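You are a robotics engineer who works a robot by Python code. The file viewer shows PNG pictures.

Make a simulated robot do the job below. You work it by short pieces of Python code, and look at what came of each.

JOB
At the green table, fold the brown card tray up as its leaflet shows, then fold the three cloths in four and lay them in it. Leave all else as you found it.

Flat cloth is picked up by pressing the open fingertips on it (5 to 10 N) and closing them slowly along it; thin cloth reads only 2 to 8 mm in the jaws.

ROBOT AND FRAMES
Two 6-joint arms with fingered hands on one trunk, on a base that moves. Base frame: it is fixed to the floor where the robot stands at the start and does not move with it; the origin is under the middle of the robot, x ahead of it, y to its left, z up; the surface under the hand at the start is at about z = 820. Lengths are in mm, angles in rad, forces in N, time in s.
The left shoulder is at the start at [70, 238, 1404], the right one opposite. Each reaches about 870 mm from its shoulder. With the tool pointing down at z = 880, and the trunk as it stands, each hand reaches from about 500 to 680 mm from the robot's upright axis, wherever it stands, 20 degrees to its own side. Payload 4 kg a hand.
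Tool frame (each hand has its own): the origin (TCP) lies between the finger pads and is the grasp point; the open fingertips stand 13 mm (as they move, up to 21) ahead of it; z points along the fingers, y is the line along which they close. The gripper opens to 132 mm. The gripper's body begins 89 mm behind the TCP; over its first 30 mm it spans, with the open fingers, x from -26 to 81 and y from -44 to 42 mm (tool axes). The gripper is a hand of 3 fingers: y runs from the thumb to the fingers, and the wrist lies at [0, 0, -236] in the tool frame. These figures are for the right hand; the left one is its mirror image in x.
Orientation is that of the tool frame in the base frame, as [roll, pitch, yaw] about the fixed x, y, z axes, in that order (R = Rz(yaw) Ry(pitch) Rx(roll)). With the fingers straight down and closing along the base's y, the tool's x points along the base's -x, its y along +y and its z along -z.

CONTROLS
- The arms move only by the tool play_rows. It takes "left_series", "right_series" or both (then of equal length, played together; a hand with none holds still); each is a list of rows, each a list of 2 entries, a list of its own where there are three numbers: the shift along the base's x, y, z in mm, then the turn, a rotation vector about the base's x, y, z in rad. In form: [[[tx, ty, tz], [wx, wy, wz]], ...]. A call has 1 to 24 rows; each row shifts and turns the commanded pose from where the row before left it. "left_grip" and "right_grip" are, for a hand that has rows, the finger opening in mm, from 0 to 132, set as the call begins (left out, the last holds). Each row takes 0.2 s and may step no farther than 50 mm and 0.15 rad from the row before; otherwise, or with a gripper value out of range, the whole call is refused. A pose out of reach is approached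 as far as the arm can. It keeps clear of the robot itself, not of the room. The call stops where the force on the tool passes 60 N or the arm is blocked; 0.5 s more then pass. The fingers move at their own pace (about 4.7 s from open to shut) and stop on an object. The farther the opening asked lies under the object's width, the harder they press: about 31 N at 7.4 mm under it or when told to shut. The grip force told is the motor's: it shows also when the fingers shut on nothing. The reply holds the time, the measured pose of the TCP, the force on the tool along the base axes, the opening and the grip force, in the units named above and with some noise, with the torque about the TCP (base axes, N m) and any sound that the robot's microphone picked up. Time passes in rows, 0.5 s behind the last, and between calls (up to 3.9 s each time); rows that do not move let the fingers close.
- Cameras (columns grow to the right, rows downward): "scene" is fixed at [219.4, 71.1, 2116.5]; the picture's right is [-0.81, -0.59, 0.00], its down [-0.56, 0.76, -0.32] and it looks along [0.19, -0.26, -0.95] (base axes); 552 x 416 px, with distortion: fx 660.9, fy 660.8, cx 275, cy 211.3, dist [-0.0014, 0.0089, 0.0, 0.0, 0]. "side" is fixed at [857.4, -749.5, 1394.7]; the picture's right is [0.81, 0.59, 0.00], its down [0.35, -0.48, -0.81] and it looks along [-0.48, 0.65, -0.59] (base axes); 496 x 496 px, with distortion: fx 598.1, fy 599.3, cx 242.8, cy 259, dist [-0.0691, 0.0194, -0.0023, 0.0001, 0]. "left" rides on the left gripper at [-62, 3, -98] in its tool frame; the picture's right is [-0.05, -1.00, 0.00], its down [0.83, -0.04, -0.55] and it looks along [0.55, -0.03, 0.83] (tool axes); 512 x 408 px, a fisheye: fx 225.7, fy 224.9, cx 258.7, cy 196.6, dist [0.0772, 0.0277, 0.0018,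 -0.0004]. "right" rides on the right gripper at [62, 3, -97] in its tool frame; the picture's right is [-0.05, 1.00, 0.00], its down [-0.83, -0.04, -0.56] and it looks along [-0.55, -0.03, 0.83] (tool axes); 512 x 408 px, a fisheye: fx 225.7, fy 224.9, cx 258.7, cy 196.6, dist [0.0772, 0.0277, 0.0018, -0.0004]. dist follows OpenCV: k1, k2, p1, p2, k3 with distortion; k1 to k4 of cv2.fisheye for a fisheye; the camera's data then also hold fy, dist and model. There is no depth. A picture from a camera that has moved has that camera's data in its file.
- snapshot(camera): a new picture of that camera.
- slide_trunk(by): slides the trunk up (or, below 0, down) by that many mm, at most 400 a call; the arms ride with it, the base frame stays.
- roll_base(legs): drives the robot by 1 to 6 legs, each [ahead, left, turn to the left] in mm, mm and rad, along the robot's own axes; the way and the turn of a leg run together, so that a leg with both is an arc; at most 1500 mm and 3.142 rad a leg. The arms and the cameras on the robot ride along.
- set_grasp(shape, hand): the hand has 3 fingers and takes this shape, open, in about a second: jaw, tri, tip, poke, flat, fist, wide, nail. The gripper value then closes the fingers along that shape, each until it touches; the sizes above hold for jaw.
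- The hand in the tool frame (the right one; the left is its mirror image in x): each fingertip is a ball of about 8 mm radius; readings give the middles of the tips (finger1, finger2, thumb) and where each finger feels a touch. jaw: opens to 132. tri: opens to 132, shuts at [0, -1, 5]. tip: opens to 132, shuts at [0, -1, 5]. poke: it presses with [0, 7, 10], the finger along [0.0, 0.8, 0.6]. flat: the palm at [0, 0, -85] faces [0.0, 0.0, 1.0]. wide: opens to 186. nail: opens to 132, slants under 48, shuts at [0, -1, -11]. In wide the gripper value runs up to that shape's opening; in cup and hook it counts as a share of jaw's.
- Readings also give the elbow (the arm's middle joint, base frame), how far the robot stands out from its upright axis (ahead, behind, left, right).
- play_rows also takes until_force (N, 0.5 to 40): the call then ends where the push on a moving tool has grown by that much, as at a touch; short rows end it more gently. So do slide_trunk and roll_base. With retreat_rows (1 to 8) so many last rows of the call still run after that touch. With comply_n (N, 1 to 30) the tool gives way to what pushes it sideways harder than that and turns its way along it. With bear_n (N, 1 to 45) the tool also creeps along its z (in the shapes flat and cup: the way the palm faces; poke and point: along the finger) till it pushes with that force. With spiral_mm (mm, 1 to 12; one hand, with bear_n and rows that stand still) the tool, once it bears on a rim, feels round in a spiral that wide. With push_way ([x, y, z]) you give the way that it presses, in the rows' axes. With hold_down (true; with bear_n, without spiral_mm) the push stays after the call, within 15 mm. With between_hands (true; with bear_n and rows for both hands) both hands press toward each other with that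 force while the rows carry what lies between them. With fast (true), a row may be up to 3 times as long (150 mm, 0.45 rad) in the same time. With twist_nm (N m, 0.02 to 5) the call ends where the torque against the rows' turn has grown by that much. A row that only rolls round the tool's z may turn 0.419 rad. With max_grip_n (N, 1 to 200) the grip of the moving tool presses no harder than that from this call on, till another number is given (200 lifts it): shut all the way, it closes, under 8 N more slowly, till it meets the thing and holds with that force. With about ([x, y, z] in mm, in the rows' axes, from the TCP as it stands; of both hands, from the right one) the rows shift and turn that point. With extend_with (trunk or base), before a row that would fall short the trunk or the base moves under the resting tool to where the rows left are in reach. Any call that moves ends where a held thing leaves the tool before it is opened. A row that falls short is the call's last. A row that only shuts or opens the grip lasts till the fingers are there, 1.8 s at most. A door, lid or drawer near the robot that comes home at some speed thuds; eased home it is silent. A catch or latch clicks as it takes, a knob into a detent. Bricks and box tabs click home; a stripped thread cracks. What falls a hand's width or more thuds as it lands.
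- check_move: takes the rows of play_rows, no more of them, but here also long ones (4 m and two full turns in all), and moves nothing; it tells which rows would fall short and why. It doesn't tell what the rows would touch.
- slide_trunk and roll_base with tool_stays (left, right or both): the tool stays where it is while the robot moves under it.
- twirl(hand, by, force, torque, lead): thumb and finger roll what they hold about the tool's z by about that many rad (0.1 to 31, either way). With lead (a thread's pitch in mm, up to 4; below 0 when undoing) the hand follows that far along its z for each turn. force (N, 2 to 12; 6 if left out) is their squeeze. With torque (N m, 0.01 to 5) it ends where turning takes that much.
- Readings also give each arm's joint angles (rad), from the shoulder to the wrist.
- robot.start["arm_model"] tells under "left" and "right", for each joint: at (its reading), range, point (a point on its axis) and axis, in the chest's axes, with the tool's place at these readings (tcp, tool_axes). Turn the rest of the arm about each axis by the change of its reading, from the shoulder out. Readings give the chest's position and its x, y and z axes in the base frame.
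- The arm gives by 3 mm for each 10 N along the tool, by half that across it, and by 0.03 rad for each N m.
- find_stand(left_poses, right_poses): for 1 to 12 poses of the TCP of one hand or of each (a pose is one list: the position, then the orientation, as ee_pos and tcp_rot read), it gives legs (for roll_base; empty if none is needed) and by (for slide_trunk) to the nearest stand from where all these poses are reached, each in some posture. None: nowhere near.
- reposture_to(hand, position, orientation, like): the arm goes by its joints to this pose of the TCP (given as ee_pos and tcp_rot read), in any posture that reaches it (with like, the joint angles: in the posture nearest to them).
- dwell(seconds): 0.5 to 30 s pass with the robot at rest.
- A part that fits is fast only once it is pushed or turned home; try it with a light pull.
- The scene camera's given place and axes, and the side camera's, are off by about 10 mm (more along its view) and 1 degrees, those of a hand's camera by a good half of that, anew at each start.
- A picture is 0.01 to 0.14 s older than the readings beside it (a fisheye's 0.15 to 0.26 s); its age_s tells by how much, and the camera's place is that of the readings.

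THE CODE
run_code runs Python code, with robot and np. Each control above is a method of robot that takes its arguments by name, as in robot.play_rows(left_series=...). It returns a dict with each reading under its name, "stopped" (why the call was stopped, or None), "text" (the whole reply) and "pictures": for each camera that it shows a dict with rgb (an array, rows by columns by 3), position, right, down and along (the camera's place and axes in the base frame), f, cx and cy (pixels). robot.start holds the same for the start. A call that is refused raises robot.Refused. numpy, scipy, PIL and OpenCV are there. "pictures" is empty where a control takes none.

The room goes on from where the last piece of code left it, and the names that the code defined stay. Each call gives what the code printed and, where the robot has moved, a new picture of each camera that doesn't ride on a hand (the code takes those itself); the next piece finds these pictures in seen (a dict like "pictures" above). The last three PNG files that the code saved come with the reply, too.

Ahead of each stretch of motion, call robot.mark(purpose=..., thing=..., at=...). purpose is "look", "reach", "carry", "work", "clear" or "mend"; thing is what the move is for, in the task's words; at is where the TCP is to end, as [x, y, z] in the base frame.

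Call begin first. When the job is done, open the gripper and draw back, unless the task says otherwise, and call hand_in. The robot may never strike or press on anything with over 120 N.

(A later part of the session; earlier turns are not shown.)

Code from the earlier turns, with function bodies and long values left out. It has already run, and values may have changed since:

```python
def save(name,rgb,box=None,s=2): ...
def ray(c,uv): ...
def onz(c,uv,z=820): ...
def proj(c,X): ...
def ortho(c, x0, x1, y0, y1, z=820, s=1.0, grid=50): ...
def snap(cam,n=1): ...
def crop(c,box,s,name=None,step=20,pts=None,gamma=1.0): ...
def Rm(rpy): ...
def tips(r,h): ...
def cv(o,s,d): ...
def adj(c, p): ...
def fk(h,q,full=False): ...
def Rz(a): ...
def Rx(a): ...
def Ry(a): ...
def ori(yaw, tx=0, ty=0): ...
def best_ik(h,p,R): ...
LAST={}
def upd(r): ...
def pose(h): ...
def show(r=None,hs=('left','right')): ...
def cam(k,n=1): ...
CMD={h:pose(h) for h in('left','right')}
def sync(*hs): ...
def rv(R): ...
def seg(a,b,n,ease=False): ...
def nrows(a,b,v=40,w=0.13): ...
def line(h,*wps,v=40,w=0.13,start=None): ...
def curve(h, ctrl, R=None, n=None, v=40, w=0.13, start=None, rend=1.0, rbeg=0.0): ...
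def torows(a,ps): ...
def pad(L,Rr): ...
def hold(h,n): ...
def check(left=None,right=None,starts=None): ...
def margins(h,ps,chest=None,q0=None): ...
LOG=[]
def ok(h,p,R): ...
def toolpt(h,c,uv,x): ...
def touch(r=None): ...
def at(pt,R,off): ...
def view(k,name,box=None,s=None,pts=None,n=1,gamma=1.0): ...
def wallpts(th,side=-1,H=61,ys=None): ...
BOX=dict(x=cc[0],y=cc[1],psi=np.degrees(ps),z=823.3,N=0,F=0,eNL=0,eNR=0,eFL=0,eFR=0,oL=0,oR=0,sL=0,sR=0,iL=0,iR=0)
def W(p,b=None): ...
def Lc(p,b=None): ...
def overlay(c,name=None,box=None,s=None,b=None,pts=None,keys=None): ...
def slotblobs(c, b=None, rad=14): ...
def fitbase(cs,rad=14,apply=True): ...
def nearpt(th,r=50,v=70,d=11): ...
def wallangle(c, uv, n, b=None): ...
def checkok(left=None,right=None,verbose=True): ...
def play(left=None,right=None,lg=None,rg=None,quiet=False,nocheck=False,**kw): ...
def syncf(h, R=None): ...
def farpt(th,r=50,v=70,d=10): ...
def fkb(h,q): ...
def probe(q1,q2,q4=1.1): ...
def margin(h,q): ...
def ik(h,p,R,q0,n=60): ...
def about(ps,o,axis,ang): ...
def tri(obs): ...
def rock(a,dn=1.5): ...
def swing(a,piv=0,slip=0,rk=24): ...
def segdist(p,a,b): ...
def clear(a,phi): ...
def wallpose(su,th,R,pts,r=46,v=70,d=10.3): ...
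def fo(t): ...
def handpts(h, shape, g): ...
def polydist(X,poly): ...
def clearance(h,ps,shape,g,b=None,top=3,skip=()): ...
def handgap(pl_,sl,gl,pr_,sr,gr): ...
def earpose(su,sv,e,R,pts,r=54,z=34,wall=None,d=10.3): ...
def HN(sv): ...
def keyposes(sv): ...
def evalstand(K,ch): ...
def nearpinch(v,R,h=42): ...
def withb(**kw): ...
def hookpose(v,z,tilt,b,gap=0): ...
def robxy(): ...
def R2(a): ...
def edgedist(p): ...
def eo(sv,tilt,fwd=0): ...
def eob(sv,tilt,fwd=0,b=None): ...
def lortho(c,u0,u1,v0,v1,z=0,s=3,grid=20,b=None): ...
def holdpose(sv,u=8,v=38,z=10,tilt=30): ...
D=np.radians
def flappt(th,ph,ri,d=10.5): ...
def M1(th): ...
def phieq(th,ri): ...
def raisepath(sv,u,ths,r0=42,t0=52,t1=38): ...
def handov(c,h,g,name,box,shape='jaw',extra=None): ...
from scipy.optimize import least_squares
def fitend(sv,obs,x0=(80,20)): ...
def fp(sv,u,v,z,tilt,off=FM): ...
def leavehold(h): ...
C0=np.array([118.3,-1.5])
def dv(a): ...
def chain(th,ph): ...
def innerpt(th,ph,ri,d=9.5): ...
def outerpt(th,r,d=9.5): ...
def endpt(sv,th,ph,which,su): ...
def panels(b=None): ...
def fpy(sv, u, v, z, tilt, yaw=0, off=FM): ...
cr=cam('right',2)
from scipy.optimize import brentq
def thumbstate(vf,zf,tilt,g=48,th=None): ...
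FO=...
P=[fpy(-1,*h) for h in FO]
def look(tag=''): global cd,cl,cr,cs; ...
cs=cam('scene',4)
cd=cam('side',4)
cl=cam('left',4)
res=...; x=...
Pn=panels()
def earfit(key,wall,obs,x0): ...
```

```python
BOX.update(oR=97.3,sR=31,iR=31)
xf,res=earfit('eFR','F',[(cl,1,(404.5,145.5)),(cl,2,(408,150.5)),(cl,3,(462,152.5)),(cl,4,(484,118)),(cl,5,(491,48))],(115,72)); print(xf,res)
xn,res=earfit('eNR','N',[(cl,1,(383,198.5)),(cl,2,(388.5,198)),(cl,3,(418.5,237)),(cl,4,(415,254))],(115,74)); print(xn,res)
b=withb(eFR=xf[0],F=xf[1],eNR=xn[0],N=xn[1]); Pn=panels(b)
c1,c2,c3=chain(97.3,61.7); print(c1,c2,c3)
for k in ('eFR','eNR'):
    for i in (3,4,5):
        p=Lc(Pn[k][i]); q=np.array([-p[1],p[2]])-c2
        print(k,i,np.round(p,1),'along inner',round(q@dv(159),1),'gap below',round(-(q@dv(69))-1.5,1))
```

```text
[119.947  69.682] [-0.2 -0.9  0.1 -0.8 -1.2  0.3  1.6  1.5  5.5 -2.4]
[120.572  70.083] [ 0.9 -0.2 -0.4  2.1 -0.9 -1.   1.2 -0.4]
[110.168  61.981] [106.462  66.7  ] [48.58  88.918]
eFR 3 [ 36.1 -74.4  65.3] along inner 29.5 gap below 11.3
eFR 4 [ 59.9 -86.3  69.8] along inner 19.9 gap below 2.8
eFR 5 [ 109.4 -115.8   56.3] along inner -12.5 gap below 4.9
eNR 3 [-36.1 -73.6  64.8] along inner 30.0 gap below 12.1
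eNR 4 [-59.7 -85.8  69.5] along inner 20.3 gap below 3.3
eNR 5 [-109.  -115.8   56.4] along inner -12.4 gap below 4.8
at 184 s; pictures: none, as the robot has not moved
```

```python
BOX.update(eFR=120,eNR=120,N=70,F=70)
def jp(sv,u,vf,zf,tilt,g): return at(W([u,sv*vf,zf]),eo(sv,tilt),np.array([0,g/2+8,5.]))
t1=jp(-1,-22,131.5,51.5,37.5,31)
print(thumbstate(131.5,51.5,37.5,31))
p0,R0=CMD['right']
P=[(p0+(t1[0]-p0)*k,t1[1]) for k in (0.45,0.8,1.0)]
r=play(right=P,rg=31)
look()
print(np.round([Lc(t) for t in tips(LAST,'right')],1))
BOX.update(oR=87,sR=38,iR=38,eNR=92,eFR=92)
overlay(cd,'a_side.png',box=(0,200,200,420)); overlay(cs,'a_scene.png',box=(290,100,470,280)); overlay(cl,'l.png',box=(300,0,512,340))
```

```text
(86.0, 83.2, 27.3, array([94. , 81.5]))
t 185.2 stopped: None
  right [ 288.8 -409.2  895. ] [-2.489  0.    -0.188] F [-0.4 -2.1  4. ] T [-0.03 -0.01 -0.02] gap 22.3 0.1
  > left_touch: [[-9.3, 3.4, 6.6], [11.1, 3.1, 6.3], -]
  > right_touch: [-, -, [-0.4, -3.3, 6.1]]
  > right joints allow a turn about the tool's z of: [1.396, -4.538]
[[  -9.  -122.7   65.9]
 [ -32.7 -123.1   64.2]
 [ -20.8 -113.9   77.8]]
at 186 s; pictures: scene, side, a_side.png, a_scene.png, l.png
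```

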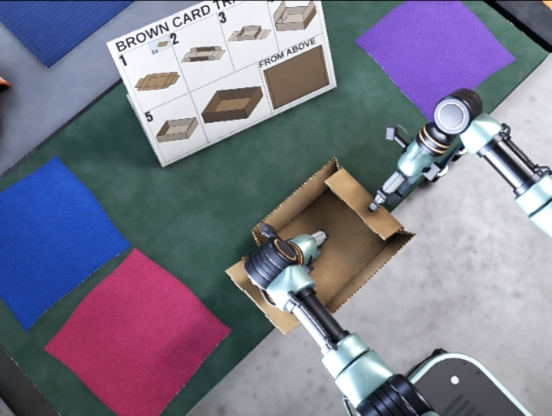

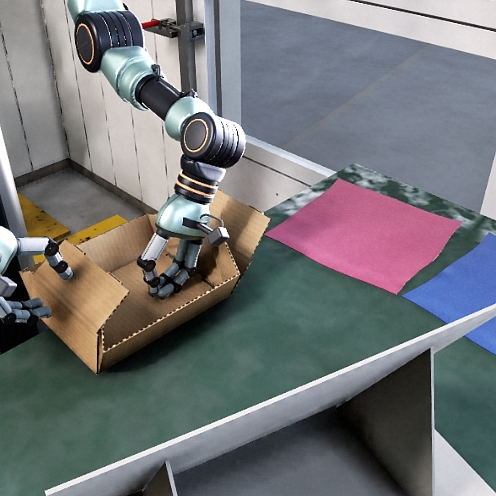

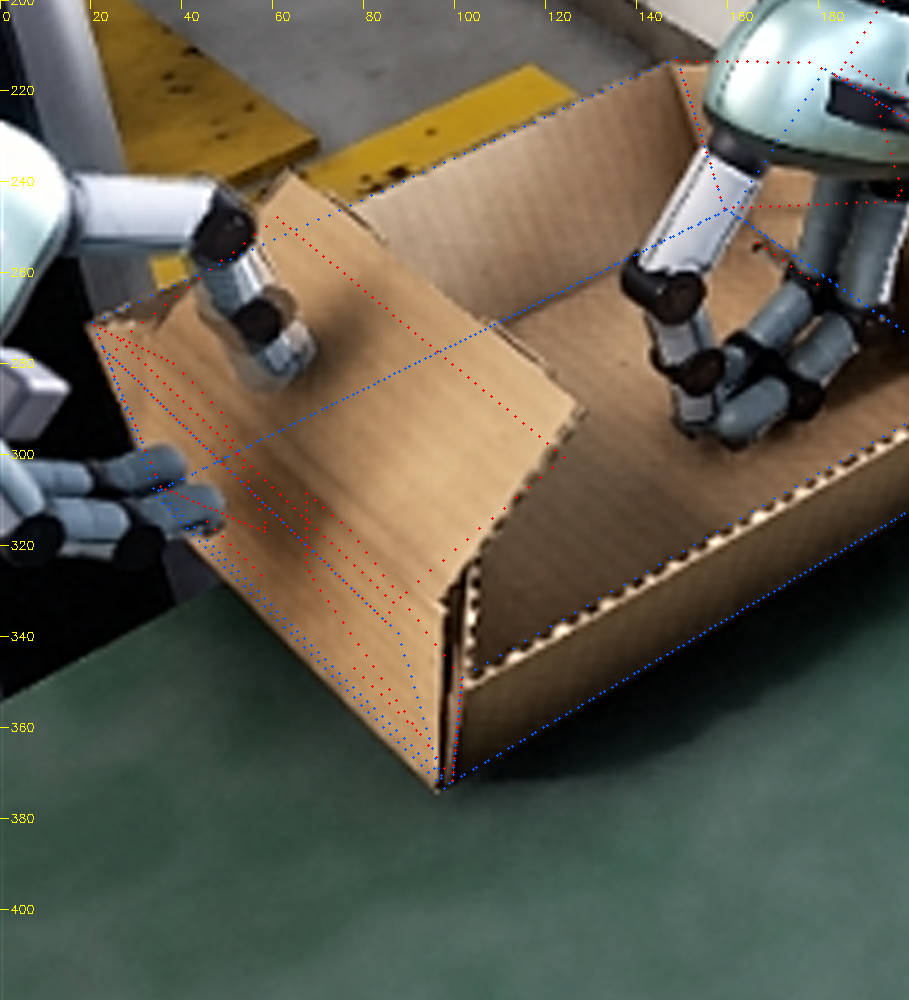

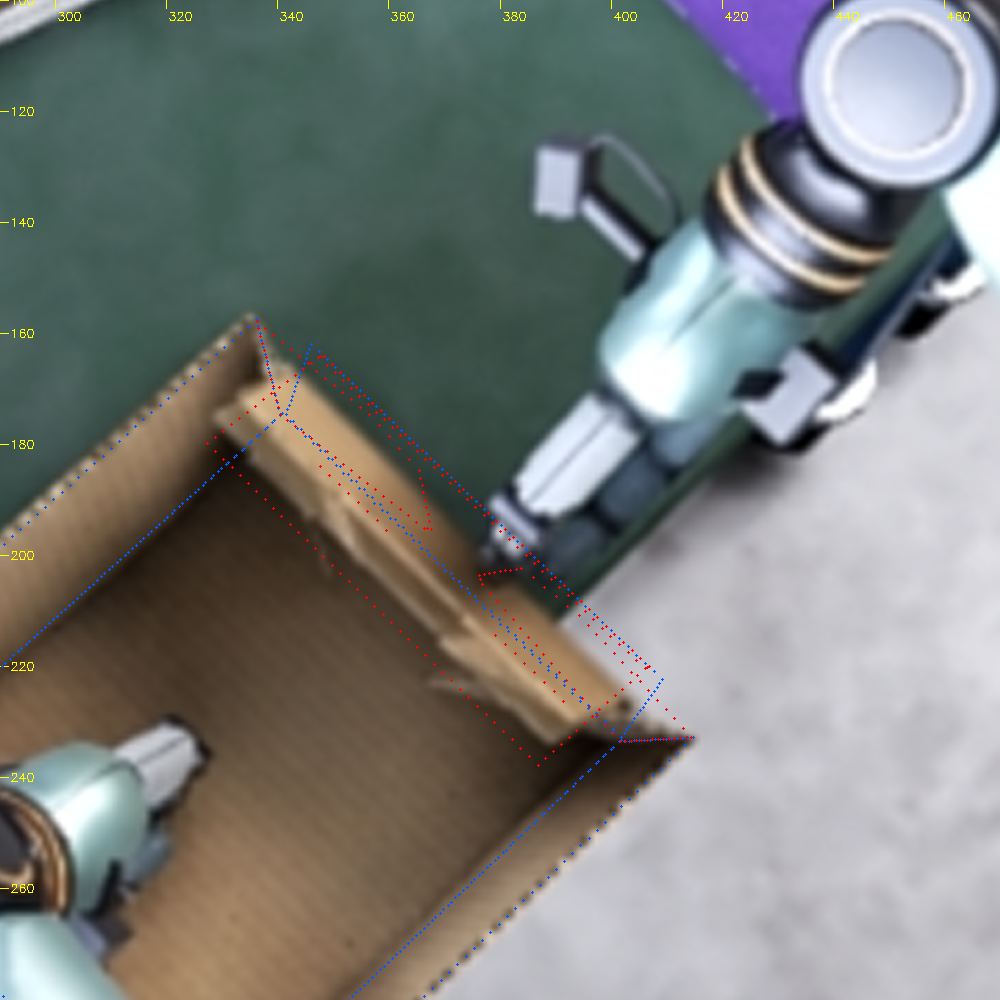

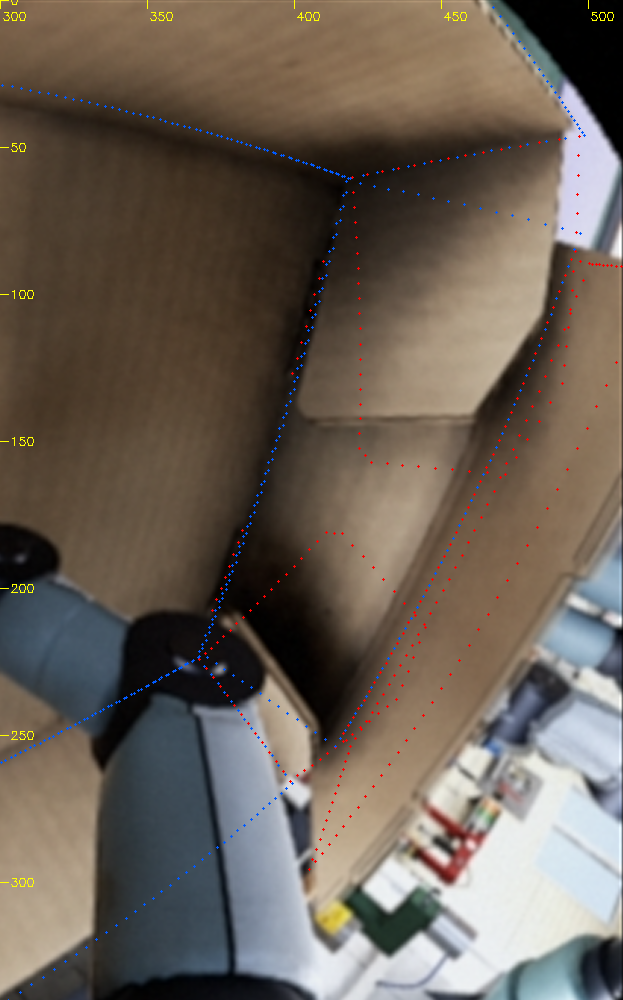

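```python
look()
print(LAST['text'])
print(LOG[-1] if isinstance(LOG[-1],str) else str(LOG[-1])[:1500])
rr=robot.snapshot(camera='side'); print({k:rr[k] for k in rr if 'right' in k})
crop(cd,(0,200,200,420),5,'a_side.png'); crop(cs,(290,100,470,280),5,'a_scene.png'); save('r.png',cr['rgb'])
```

```text
time_s: 185.2
left_ee_pos: [348.8, -261.6, 831.4]
left_tcp_rot: [-2.618, 0.005, 2.943]
left_contact_force: [-3.9, 4.2, 19.4]
left_still pressing with: 20
left_ft_torque: [0.21, 0.01, -0.02]
left_finger_gap: 3.6
left_finger_force: 3.1
left_shape: jaw
left_fingertips: [[-12.1, -0.7, 1.3], [11.7, 0.9, 0.7], [0.2, -8.0, 2.4]]
left_touch: [[-9.3, 3.4, 6.6], [11.1, 3.1, 6.3], -]
left_joint angles: [0.635, -0.119, 0.0, 0.798, 0.433, -1.405, 1.585]
left_elbow: [77.0, -53.0, 1107.0]
right_ee_pos: [288.8, -409.2, 895.0]
right_tcp_rot: [-2.489, 0.0, -0.188]
right_contact_force: [-0.4, -2.1, 4.0]
right_ft_torque: [-0.03, -0.01, -0.02]
right_finger_gap: 22.3
right_finger_force: 0.1
right_shape: jaw
right_fingertips: [[12.0, 9.2, 0.3], [-11.7, 10.6, 1.4], [0.2, -5.0, -3.9]]
right_touch: [-, -, [-0.4, -3.3, 6.1]]
right_joint angles: [0.504, 0.021, 0.0, 1.169, 0.675, -1.672, 1.609]
right_elbow: [-47.0, -481.0, 1080.0]
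right joints allow a turn about the tool's z of: [1.396, -4.538]
trunk travel left (down, up): [-791.0, 149.0]
robot x, y, heading: [-242.2, -189.1, -0.21]
stands out: [680.0, 270.0, 300.0, 300.0]
chest position: [-242.3, -189.6, 1345.2]
chest axes: [[0.978, -0.2084, 0.0006], [0.2084, 0.978, 0.0001], [-0.0006, 0.0, 1.0]]
time_s: 185.2
left_ee_pos: [348.8, -261.6, 831.4]
left_tcp_rot: [-2.618, 0.005, 2.943]
left_contact_force: [-3.9, 4.2, 19.4]
left_still pressing with: 20
left_ft_torque: [0.21, 0.01, -0.02]
left_finger_gap: 3.6
left_finger_force: 3.1
left_shape: jaw
left_fingertips: [[-12.1, -0.7, 1.3], [11.7, 0.9, 0.7], [0.2, -8.0, 2.4]]
left_touch: [[-9.3, 3.4, 6.6], [11.1, 3.1, 6.3], -]
left_joint angles: [0.635, -0.119, 0.0, 0.798, 0.433, -1.405, 1.585]
left_elbow: [77.0, -53.0, 1107.0]
right_ee_pos: [288.8, -409.2, 895.0]
right_tcp_rot: [-2.489, 0.0, -0.188]
right_contact_force: [-0.4, -2.1, 4.0]
right_ft_torque: [-0.03, -0.01, -0.02]
right_finger_gap: 22.3
right_finger_force: 0.1
right_shape: jaw
right_fingertips: [[12.0, 9.2, 0.3], [-11.7, 10.6, 1.4], [0.2, -5.0, -3.9]]
right_touch: [-, -, [-0.4, -3.3, 6.1]]
right_joint angles: [0.504, 0.021, 0.0, 1.169, 0.675, -1.672, 1.609]
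right_elbow: [-47.0, -481.0, 1080.0]
right joints allow a turn about the tool's z of: [1.396, -4.538]
trunk travel left (down, up): [-791.0, 149.0]
robot x, y, heading: [-242.2, -189.1, -0.21]
stands out: [680.0, 270.0, 300.0, 300.0]
chest position: [-242.3, -189.6, 1345.2]
chest axes: [[0.978, -0.2084, 0.0006], [0.2084, 0.978, 0.0001], [-0.0006, 0.0, 1.0]]
{}
at 186 s; pictures: a_side.png, a_scene.png, r.png
```

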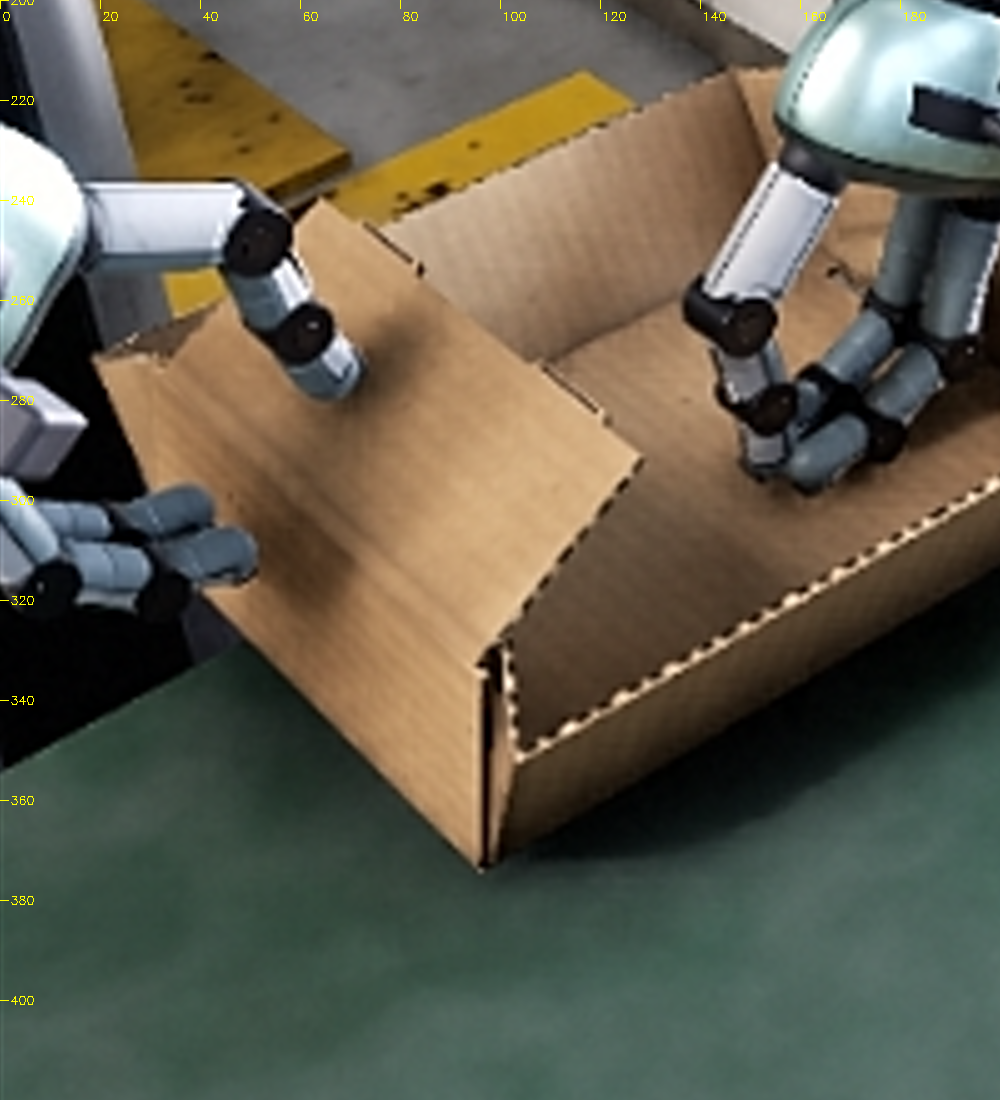

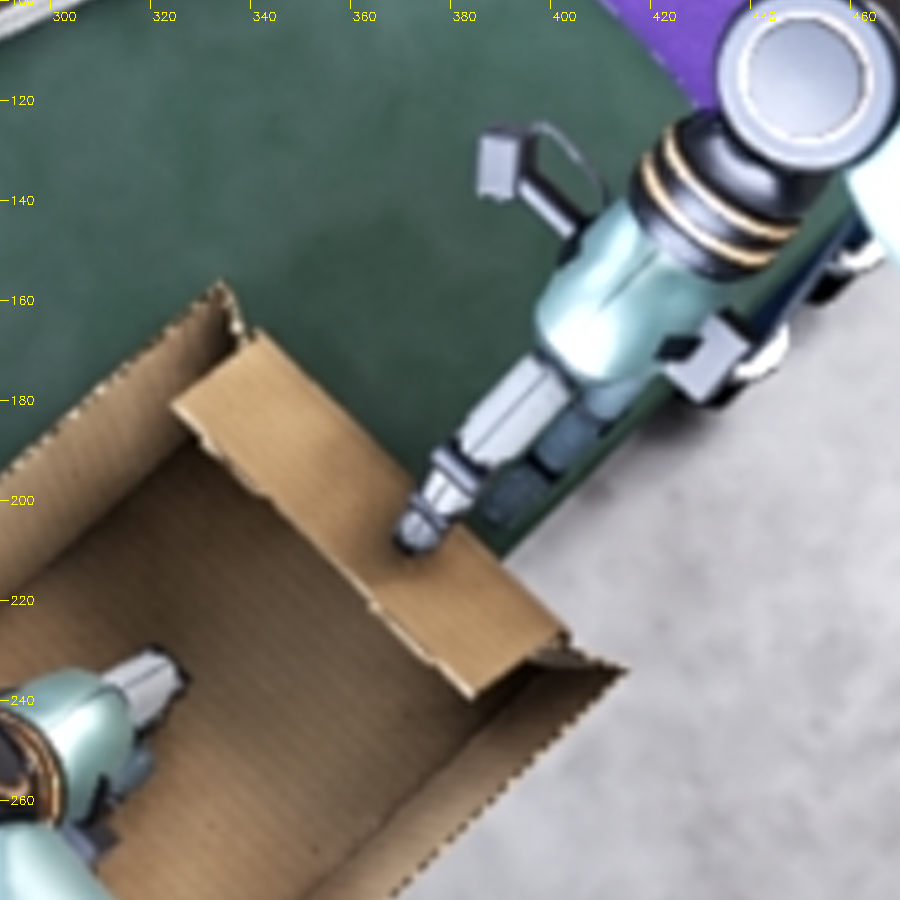

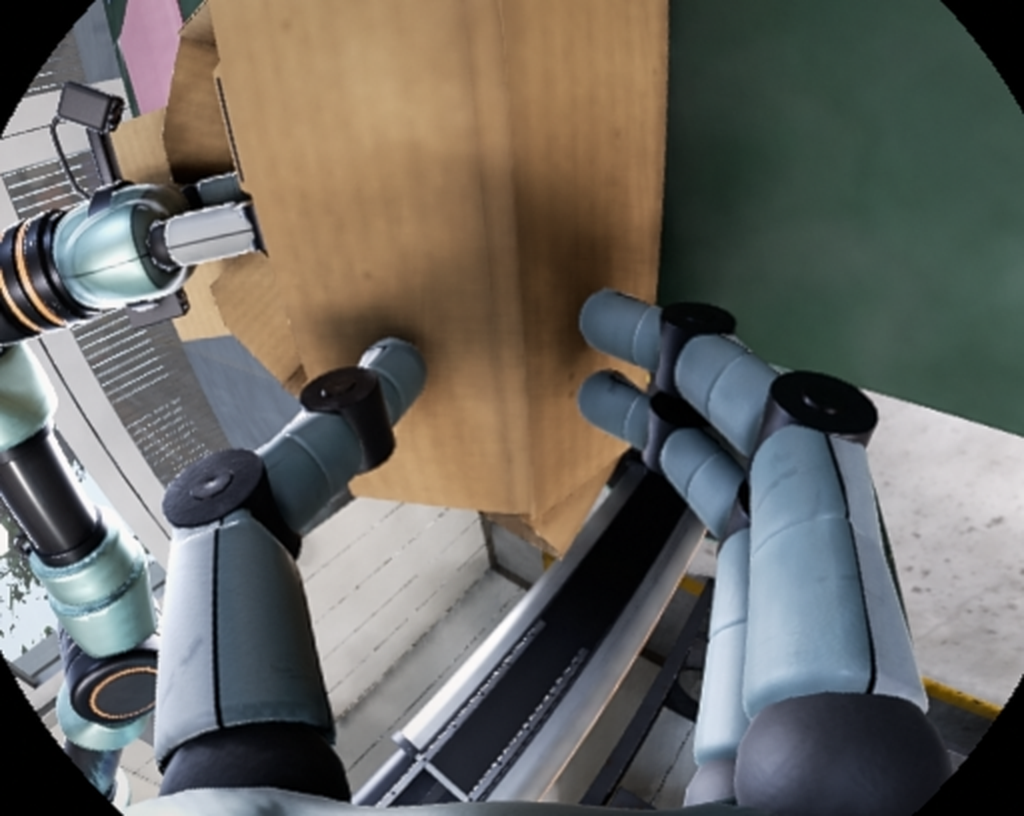

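```python
r=robot.dwell(seconds=0.5); upd(r); show(r)
print(LAST['right_fingertips'],np.round([Lc(t) for t in tips(LAST,'right')],1))
x,res=fitend(-1,[(cd,'tip',1,(127.6,291.0)),(cd,'tip',-1,(64.6,239.2)),(cs,'tip',1,(324.0,180.6)),(cs,'tip',-1,(384.0,239.4)),(cs,'top',1,(341.6,165.5)),(cd,'top',1,(96,333.5))],x0=(95,65)); print(x,res)
BOX.update(oR=x[0],sR=x[1]/2,iR=x[1]/2)
cl=cam('left',3)
crop(cl,(360,30,512,300),5,'l.png',step=10,gamma=0.7)
```

```text
t 186.9 stopped: None
  left [ 348.8 -261.7  831.5] [-2.618  0.005  2.943] F [-3.9  3.2 19.1] T [ 0.23  0.02 -0.01] gap 3.6 2.5
  right [ 289.  -408.9  894.8] [-2.485  0.    -0.187] F [ 0.  -0.3  4.3] T [ 0.1  -0.02 -0.01] gap 31.5 0.1
  > left_touch: [[-10.0, 3.5, 6.0], [11.0, 3.2, 5.0], -]
  > right_touch: [-, -, [0.4, -27.5, 13.5]]
[[12.4, 23.7, 4.7], [-12.0, 23.1, 5.2], [0.2, -24.0, 3.5]] [[  -8.5 -131.1   53.3]
 [ -32.9 -130.3   53.3]
 [ -20.7  -94.    83.4]]
[98.699 52.948] [ 0.8  0.2  0.   0.3  0.6 -0.1  0.7 -0.4 -0.2  0.6  0.5  1.3]
at 187 s; pictures: scene, side, l.png
```

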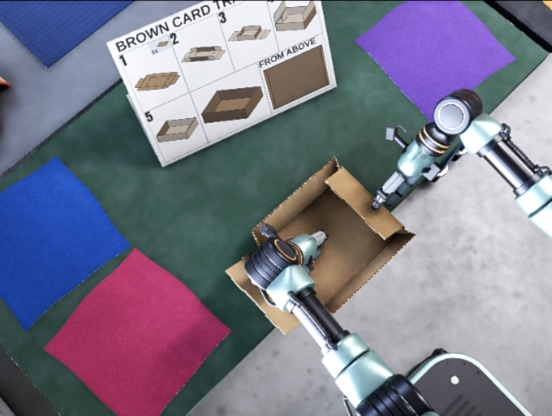

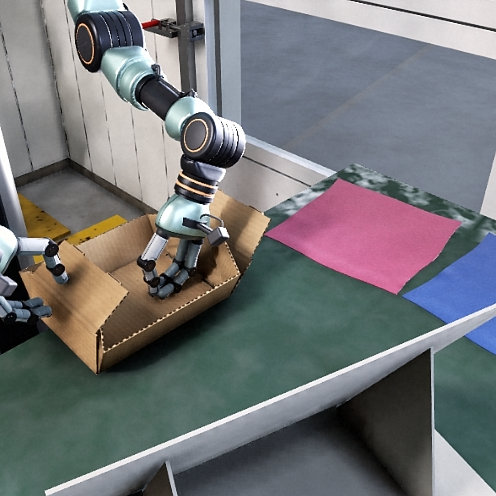

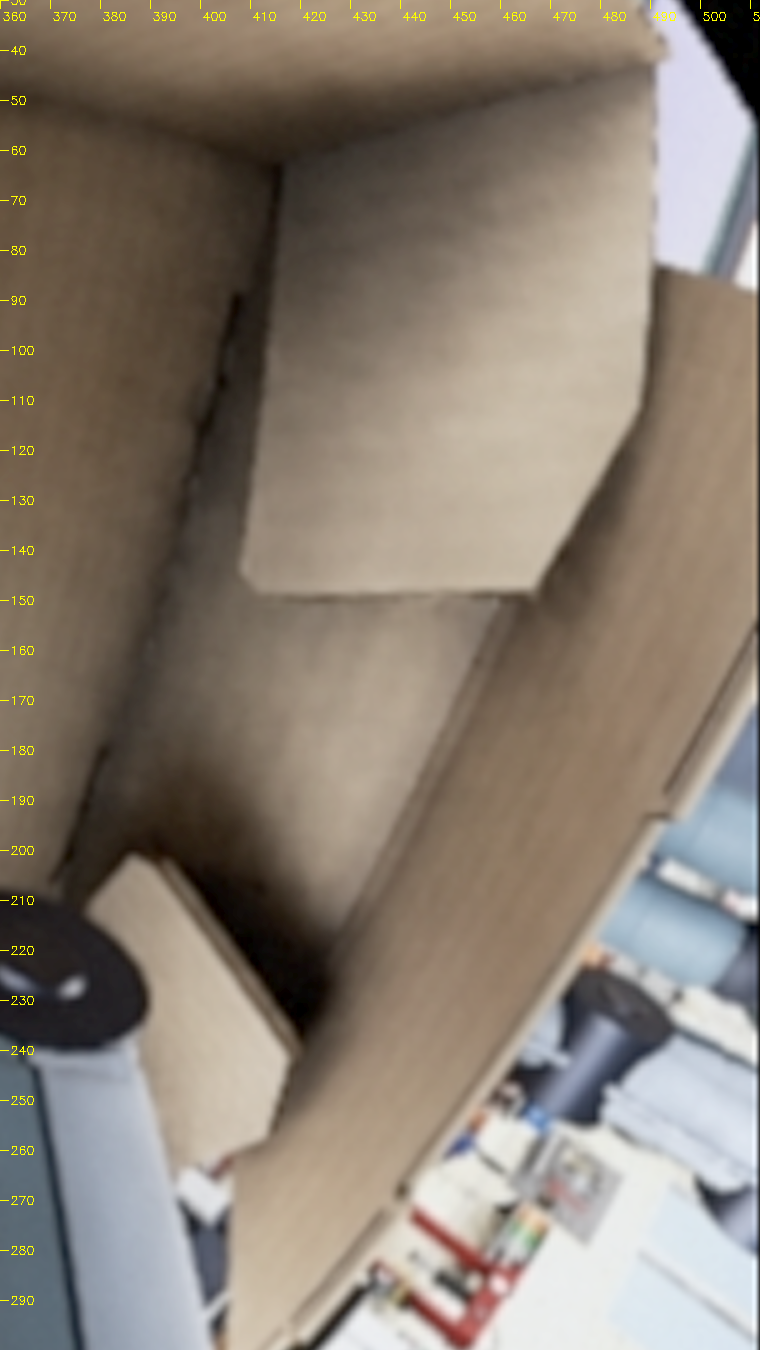

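```python
def tp(sv,u,v,z,tilt,g):   # pose from the thumb ball
    return at(W([u,sv*v,z]),eo(sv,tilt),np.array([0,-(g/2+8.5),4.]))
p0,R0=CMD['right']; print(Lc(p0+R0@np.array([0,-24,4.])))
P=[tp(-1,-21,98,80.3,41,31),tp(-1,-21,102,79.3,45,31),tp(-1,-21,105,78.3,49,31)]
print([np.round(Lc(p[0]+p[1]@np.array([0,23.5,5]))) for p in P])
r=play(right=P)
look()
print(np.round([Lc(t) for t in tips(LAST,'right')],1))
BOX.update(oR=87,sR=38,iR=38,eNR=92,eFR=92,N=68,F=68)
overlay(cd,'a_side.png',box=(0,200,200,420)); overlay(cs,'a_scene.png',box=(290,100,470,280)); overlay(cl,'l.png',box=(300,0,512,340))
```

```text
[-22.    -94.424  81.21 ]
[array([ -21., -133.,   48.]), array([ -21., -135.,   45.]), array([ -21., -135.,   42.])]
t 187.9 stopped: None
  right [ 288.1 -417.2  887.6] [-2.286 -0.002 -0.183] F [-0.8 -1.1  4.1] T [ 0.09 -0.04 -0.02] gap 29.5 0.0
  > left_touch: [[-9.9, 2.3, 5.3], [11.2, 3.1, 6.8], -]
  > right_touch: [-, -, [1.1, -27.1, 14.8]]
  > right joints allow a turn about the tool's z of: [1.396, -4.363]
[[  -7.7 -135.4   43.4]
 [ -32.1 -134.8   43.4]
 [ -20.1 -105.1   80.1]]
at 188 s; pictures: scene, side, a_side.png, a_scene.png, l.png
```

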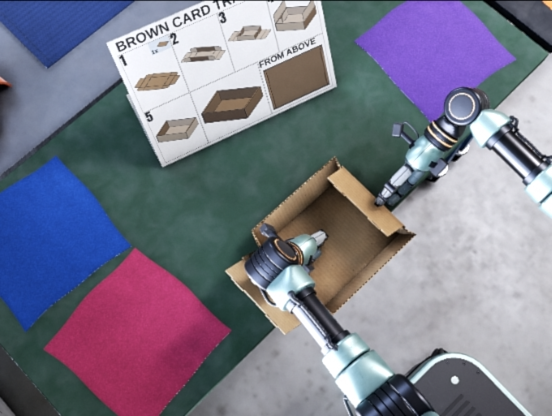

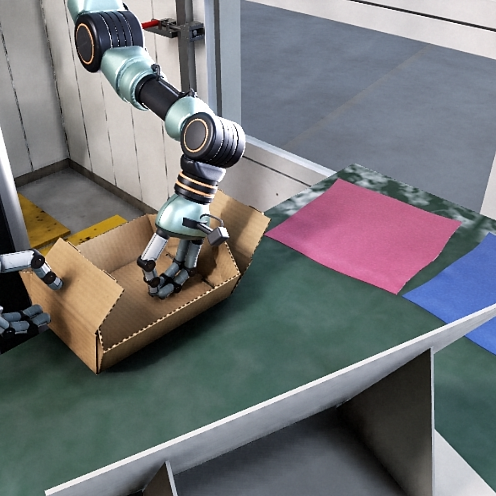

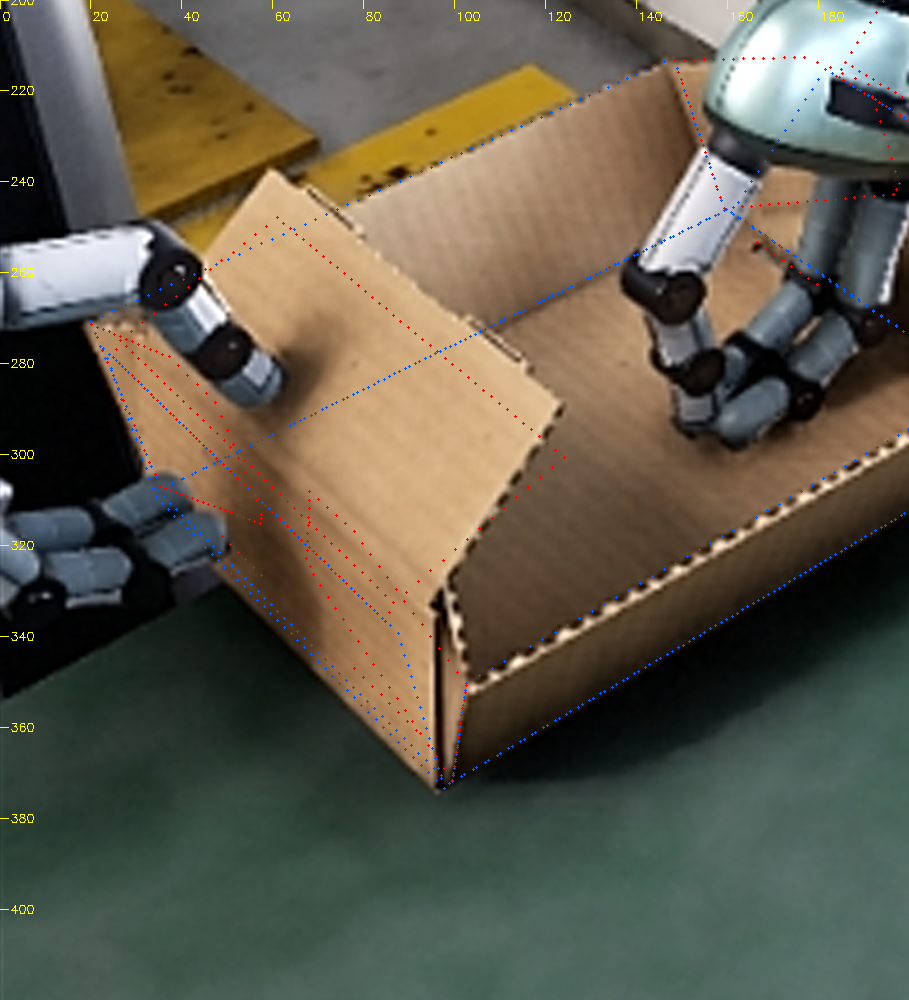

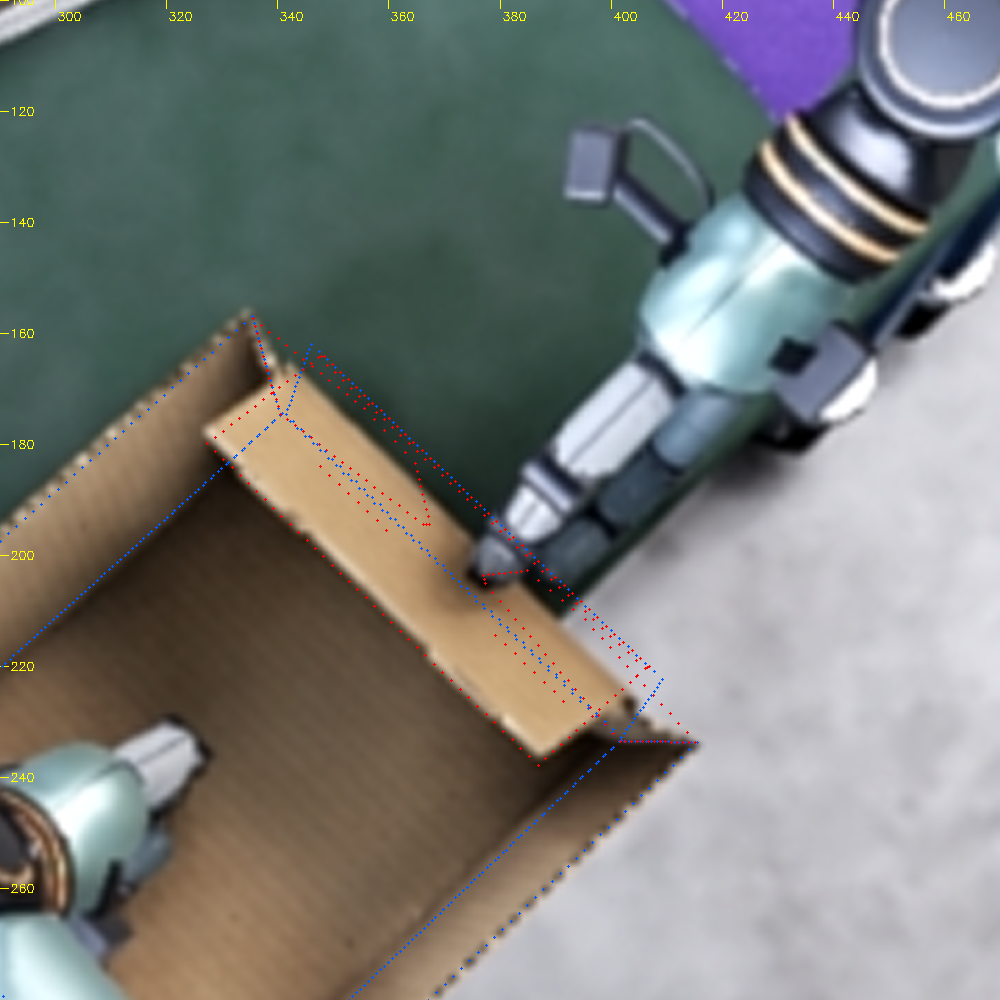

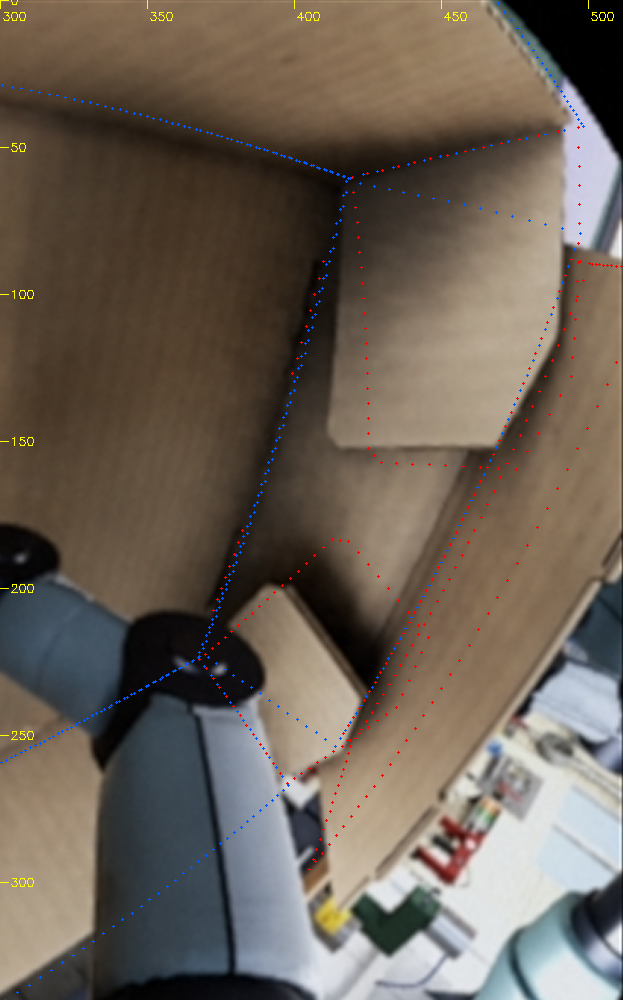

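```python
def thumbstate(vf,zf,tilt,g=48,th=None):
    th=th if th is not None else brentq(lambda t:(np.array([vf,zf])-C0)@dv(t-90)-9.5,40,120)
    dist=g+16.5; tb=np.array([vf-dist*np.cos(D(tilt)),zf+dist*np.sin(D(tilt))])+1.0*np.array([np.sin(D(tilt)),np.cos(D(tilt))])
    ph=30.
    for _ in range(40):
        q=tb-chain(th,ph)[1]; ph=np.degrees(np.arctan2(q[1],q[0]))%360+np.degrees(np.arcsin(min(1,9.5/np.linalg.norm(q))))-th
    return round(th,1),round(ph,1),'dir',round(th+ph),'r',round(float((tb-chain(th,ph)[1])@dv(th+ph)),1),np.round(tb,1)
G=53
A=[(133,48,56,36.6),(132,53,62,42.2),(131.5,57,67,47.8),(131.5,59,69,G)]
Bq=[(131.5,60,62),(131.5,60.5,55),(131.5,60.5,48),(131.5,60,41),(131.3,58,34.5),(131,54,29)]
for b_ in Bq: print(b_,thumbstate(*b_,G))
P=[jp(-1,-21,v,z,t,g) for v,z,t,g in A]+[jp(-1,-21,v,z,t,G) for v,z,t in Bq]
print(margins('right',P)[0])
robot.mark(purpose='mend',thing='right inner wall of the brown card tray (take it again nearer its edge)',at=[float(x) for x in P[3][0]])
r=play(right=P[:4],rg=G)
look()
print(np.round([Lc(t) for t in tips(LAST,'right')],1))
BOX.update(oR=87,sR=15,iR=15,eNR=90,eFR=90,N=68,F=68)
overlay(cd,'a_side.png',box=(0,200,200,420)); overlay(cs,'a_scene.png',box=(290,100,470,280)); overlay(cl,'l.png',box=(300,0,512,340))
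```

```text
(131.5, 60, 62) (86.6, np.float64(34.3), 'dir', 121, 'r', 56.8, array([ 99.8, 121.8]))
(131.5, 60.5, 55) (86.6, np.float64(42.1), 'dir', 129, 'r', 56.3, array([ 92.5, 118. ]))
(131.5, 60.5, 48) (86.6, np.float64(50.4), 'dir', 137, 'r', 55.6, array([ 85.7, 112.8]))
(131.5, 60, 41) (86.6, np.float64(59.2), 'dir', 146, 'r', 54.6, array([ 79.7, 106.4]))
(131.3, 58, 34.5) (86.6, np.float64(68.8), 'dir', 155, 'r', 53.1, array([74.6, 98.2]))
(131, 54, 29) (86.7, np.float64(79.6), 'dir', 166, 'r', 51.4, array([70.7, 88.6]))
[0.36, 0.39, 0.39, 0.38, 0.38, 0.34, 0.3, 0.25, 0.2, 0.15]
t 189.2 stopped: None
  right [ 288.  -417.9  917. ] [-1.934  0.    -0.189] F [-1.8 -1.4  3.6] T [-0.04 -0.03 -0.01] gap 49.8 15.1
  > left_touch: [[-9.6, 2.2, 5.8], [10.9, 3.5, 5.0], -]
  > right_touch: [[12.3, 28.9, 13.9], [-10.5, 28.1, 13.0], [0.1, -37.6, 14.3]]
  > right joints allow a turn about the tool's z of: [1.571, -4.189]
[[  -8.  -131.5   64.5]
 [ -32.7 -130.8   65.2]
 [ -19.9 -109.   125.9]]
at 189 s; pictures: scene, side, a_side.png, a_scene.png, l.png
```

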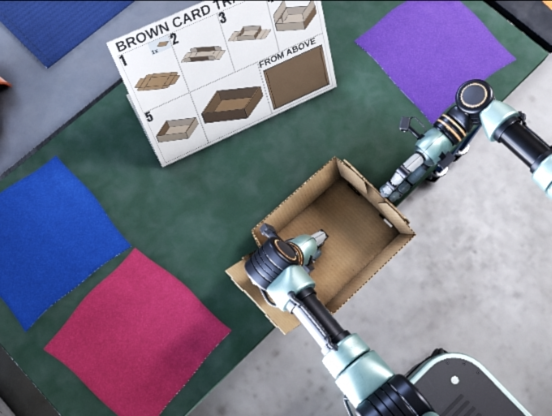

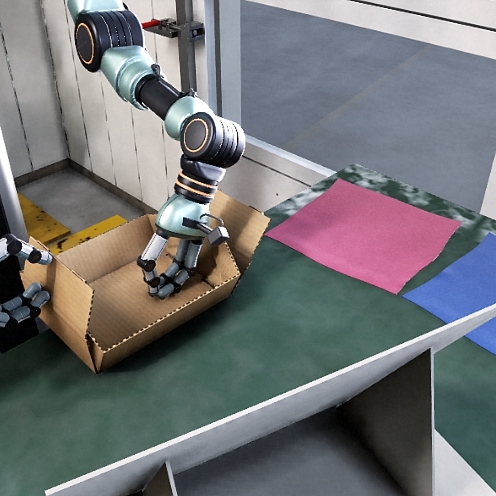

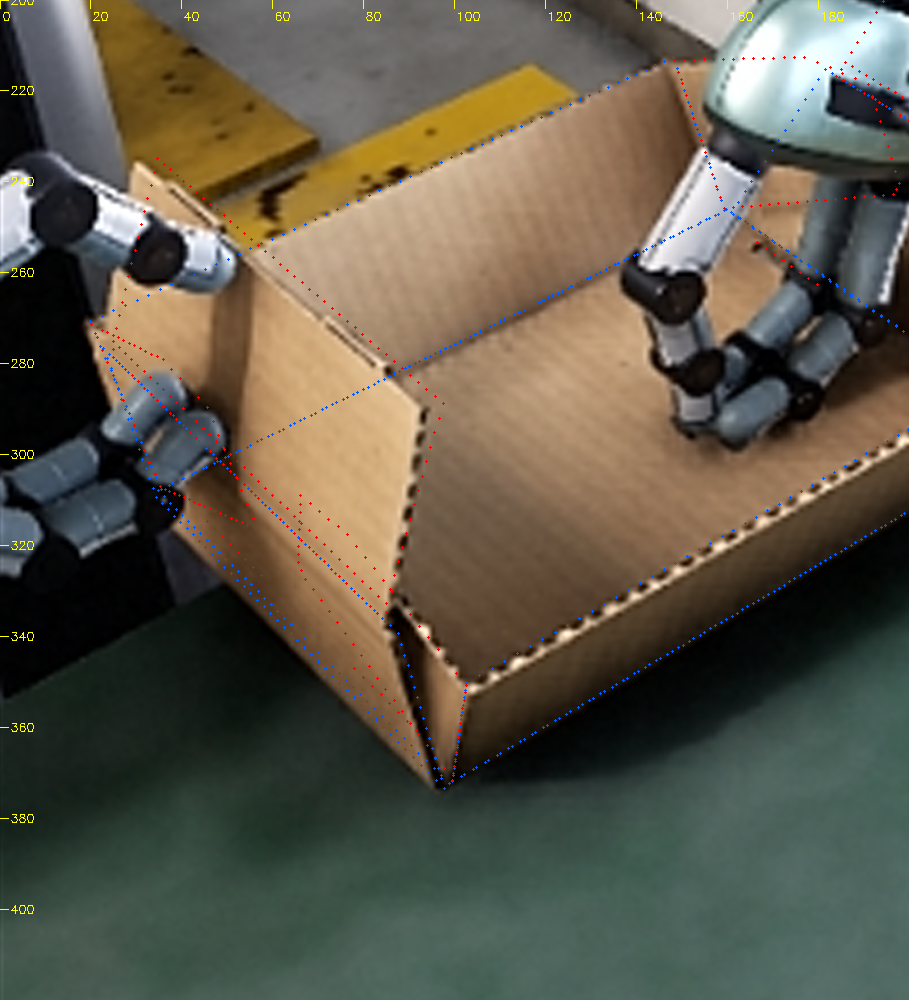

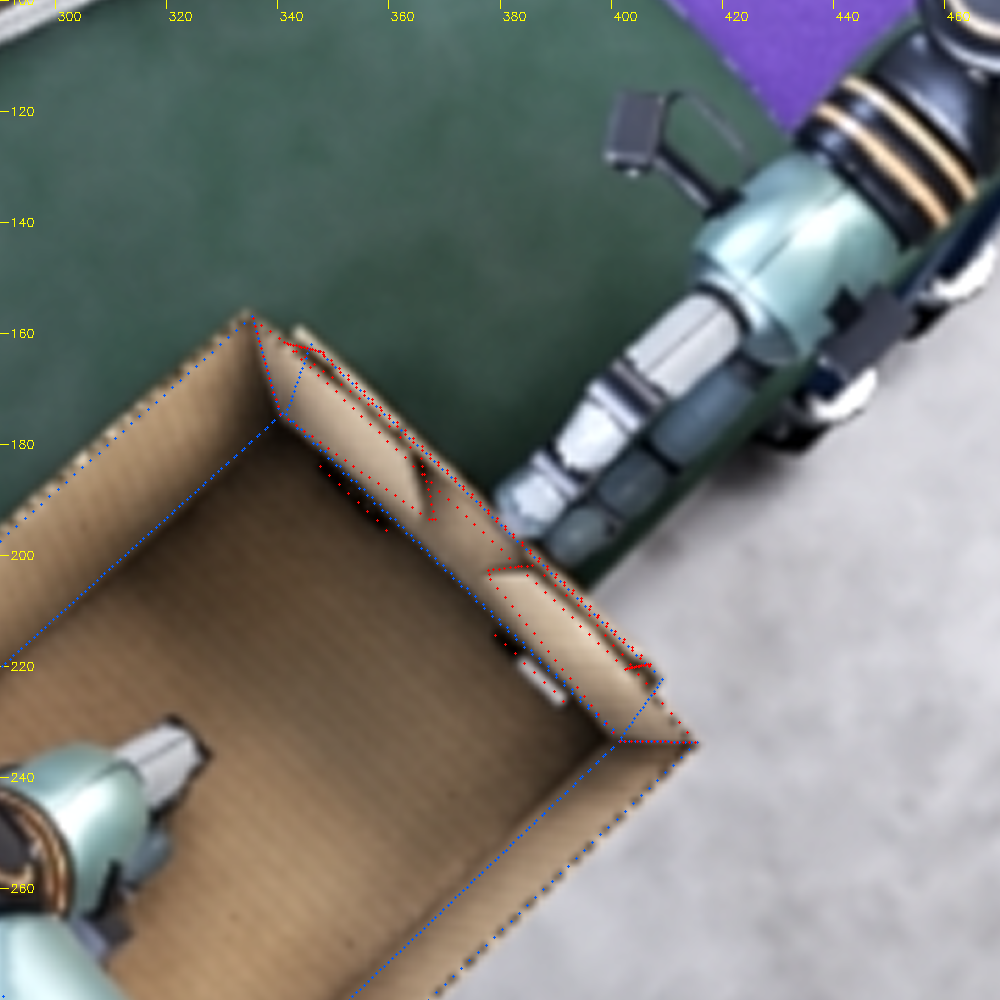

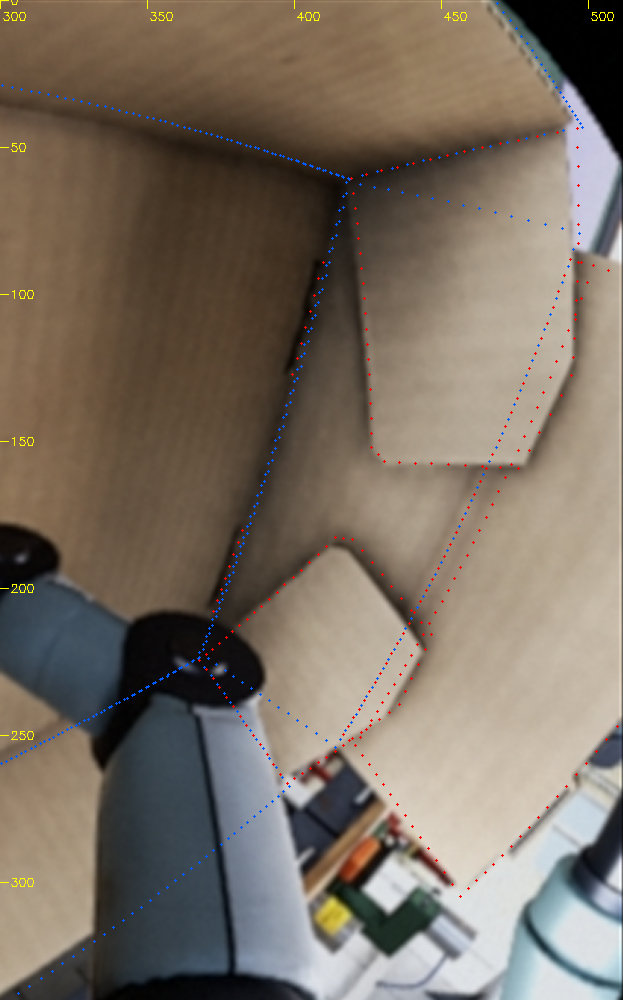

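```python
r=robot.dwell(seconds=0.5); upd(r); show(r,('right',))
print(LAST['right_fingertips'],np.round([Lc(t) for t in tips(LAST,'right')],1))
look()
crop(cd,(0,200,140,360),6,'a_side.png',step=10); save('r.png',cr['rgb'])
```

```text
t 189.9 stopped: None
  right [ 288.3 -417.5  918.5] [-1.932 -0.002 -0.189] F [-1.  -0.6  4.3] T [-0.03  0.   -0.04] gap 44.4 2.0
  > left_touch: [[-9.9, 2.7, 6.1], [11.0, 3.4, 5.8], -]
  > right_touch: [[16.0, 23.9, 13.0], [-7.2, 24.0, 12.5], [-1.5, -35.8, 13.1]]
[[11.7, 24.9, 3.8], [-12.6, 25.0, 3.9], [-0.4, -34.6, 4.5]] [[  -8.2 -129.    70.6]
 [ -32.5 -128.9   70.4]
 [ -20.4 -107.3  126. ]]
at 190 s; pictures: scene, side, a_side.png, r.png
```

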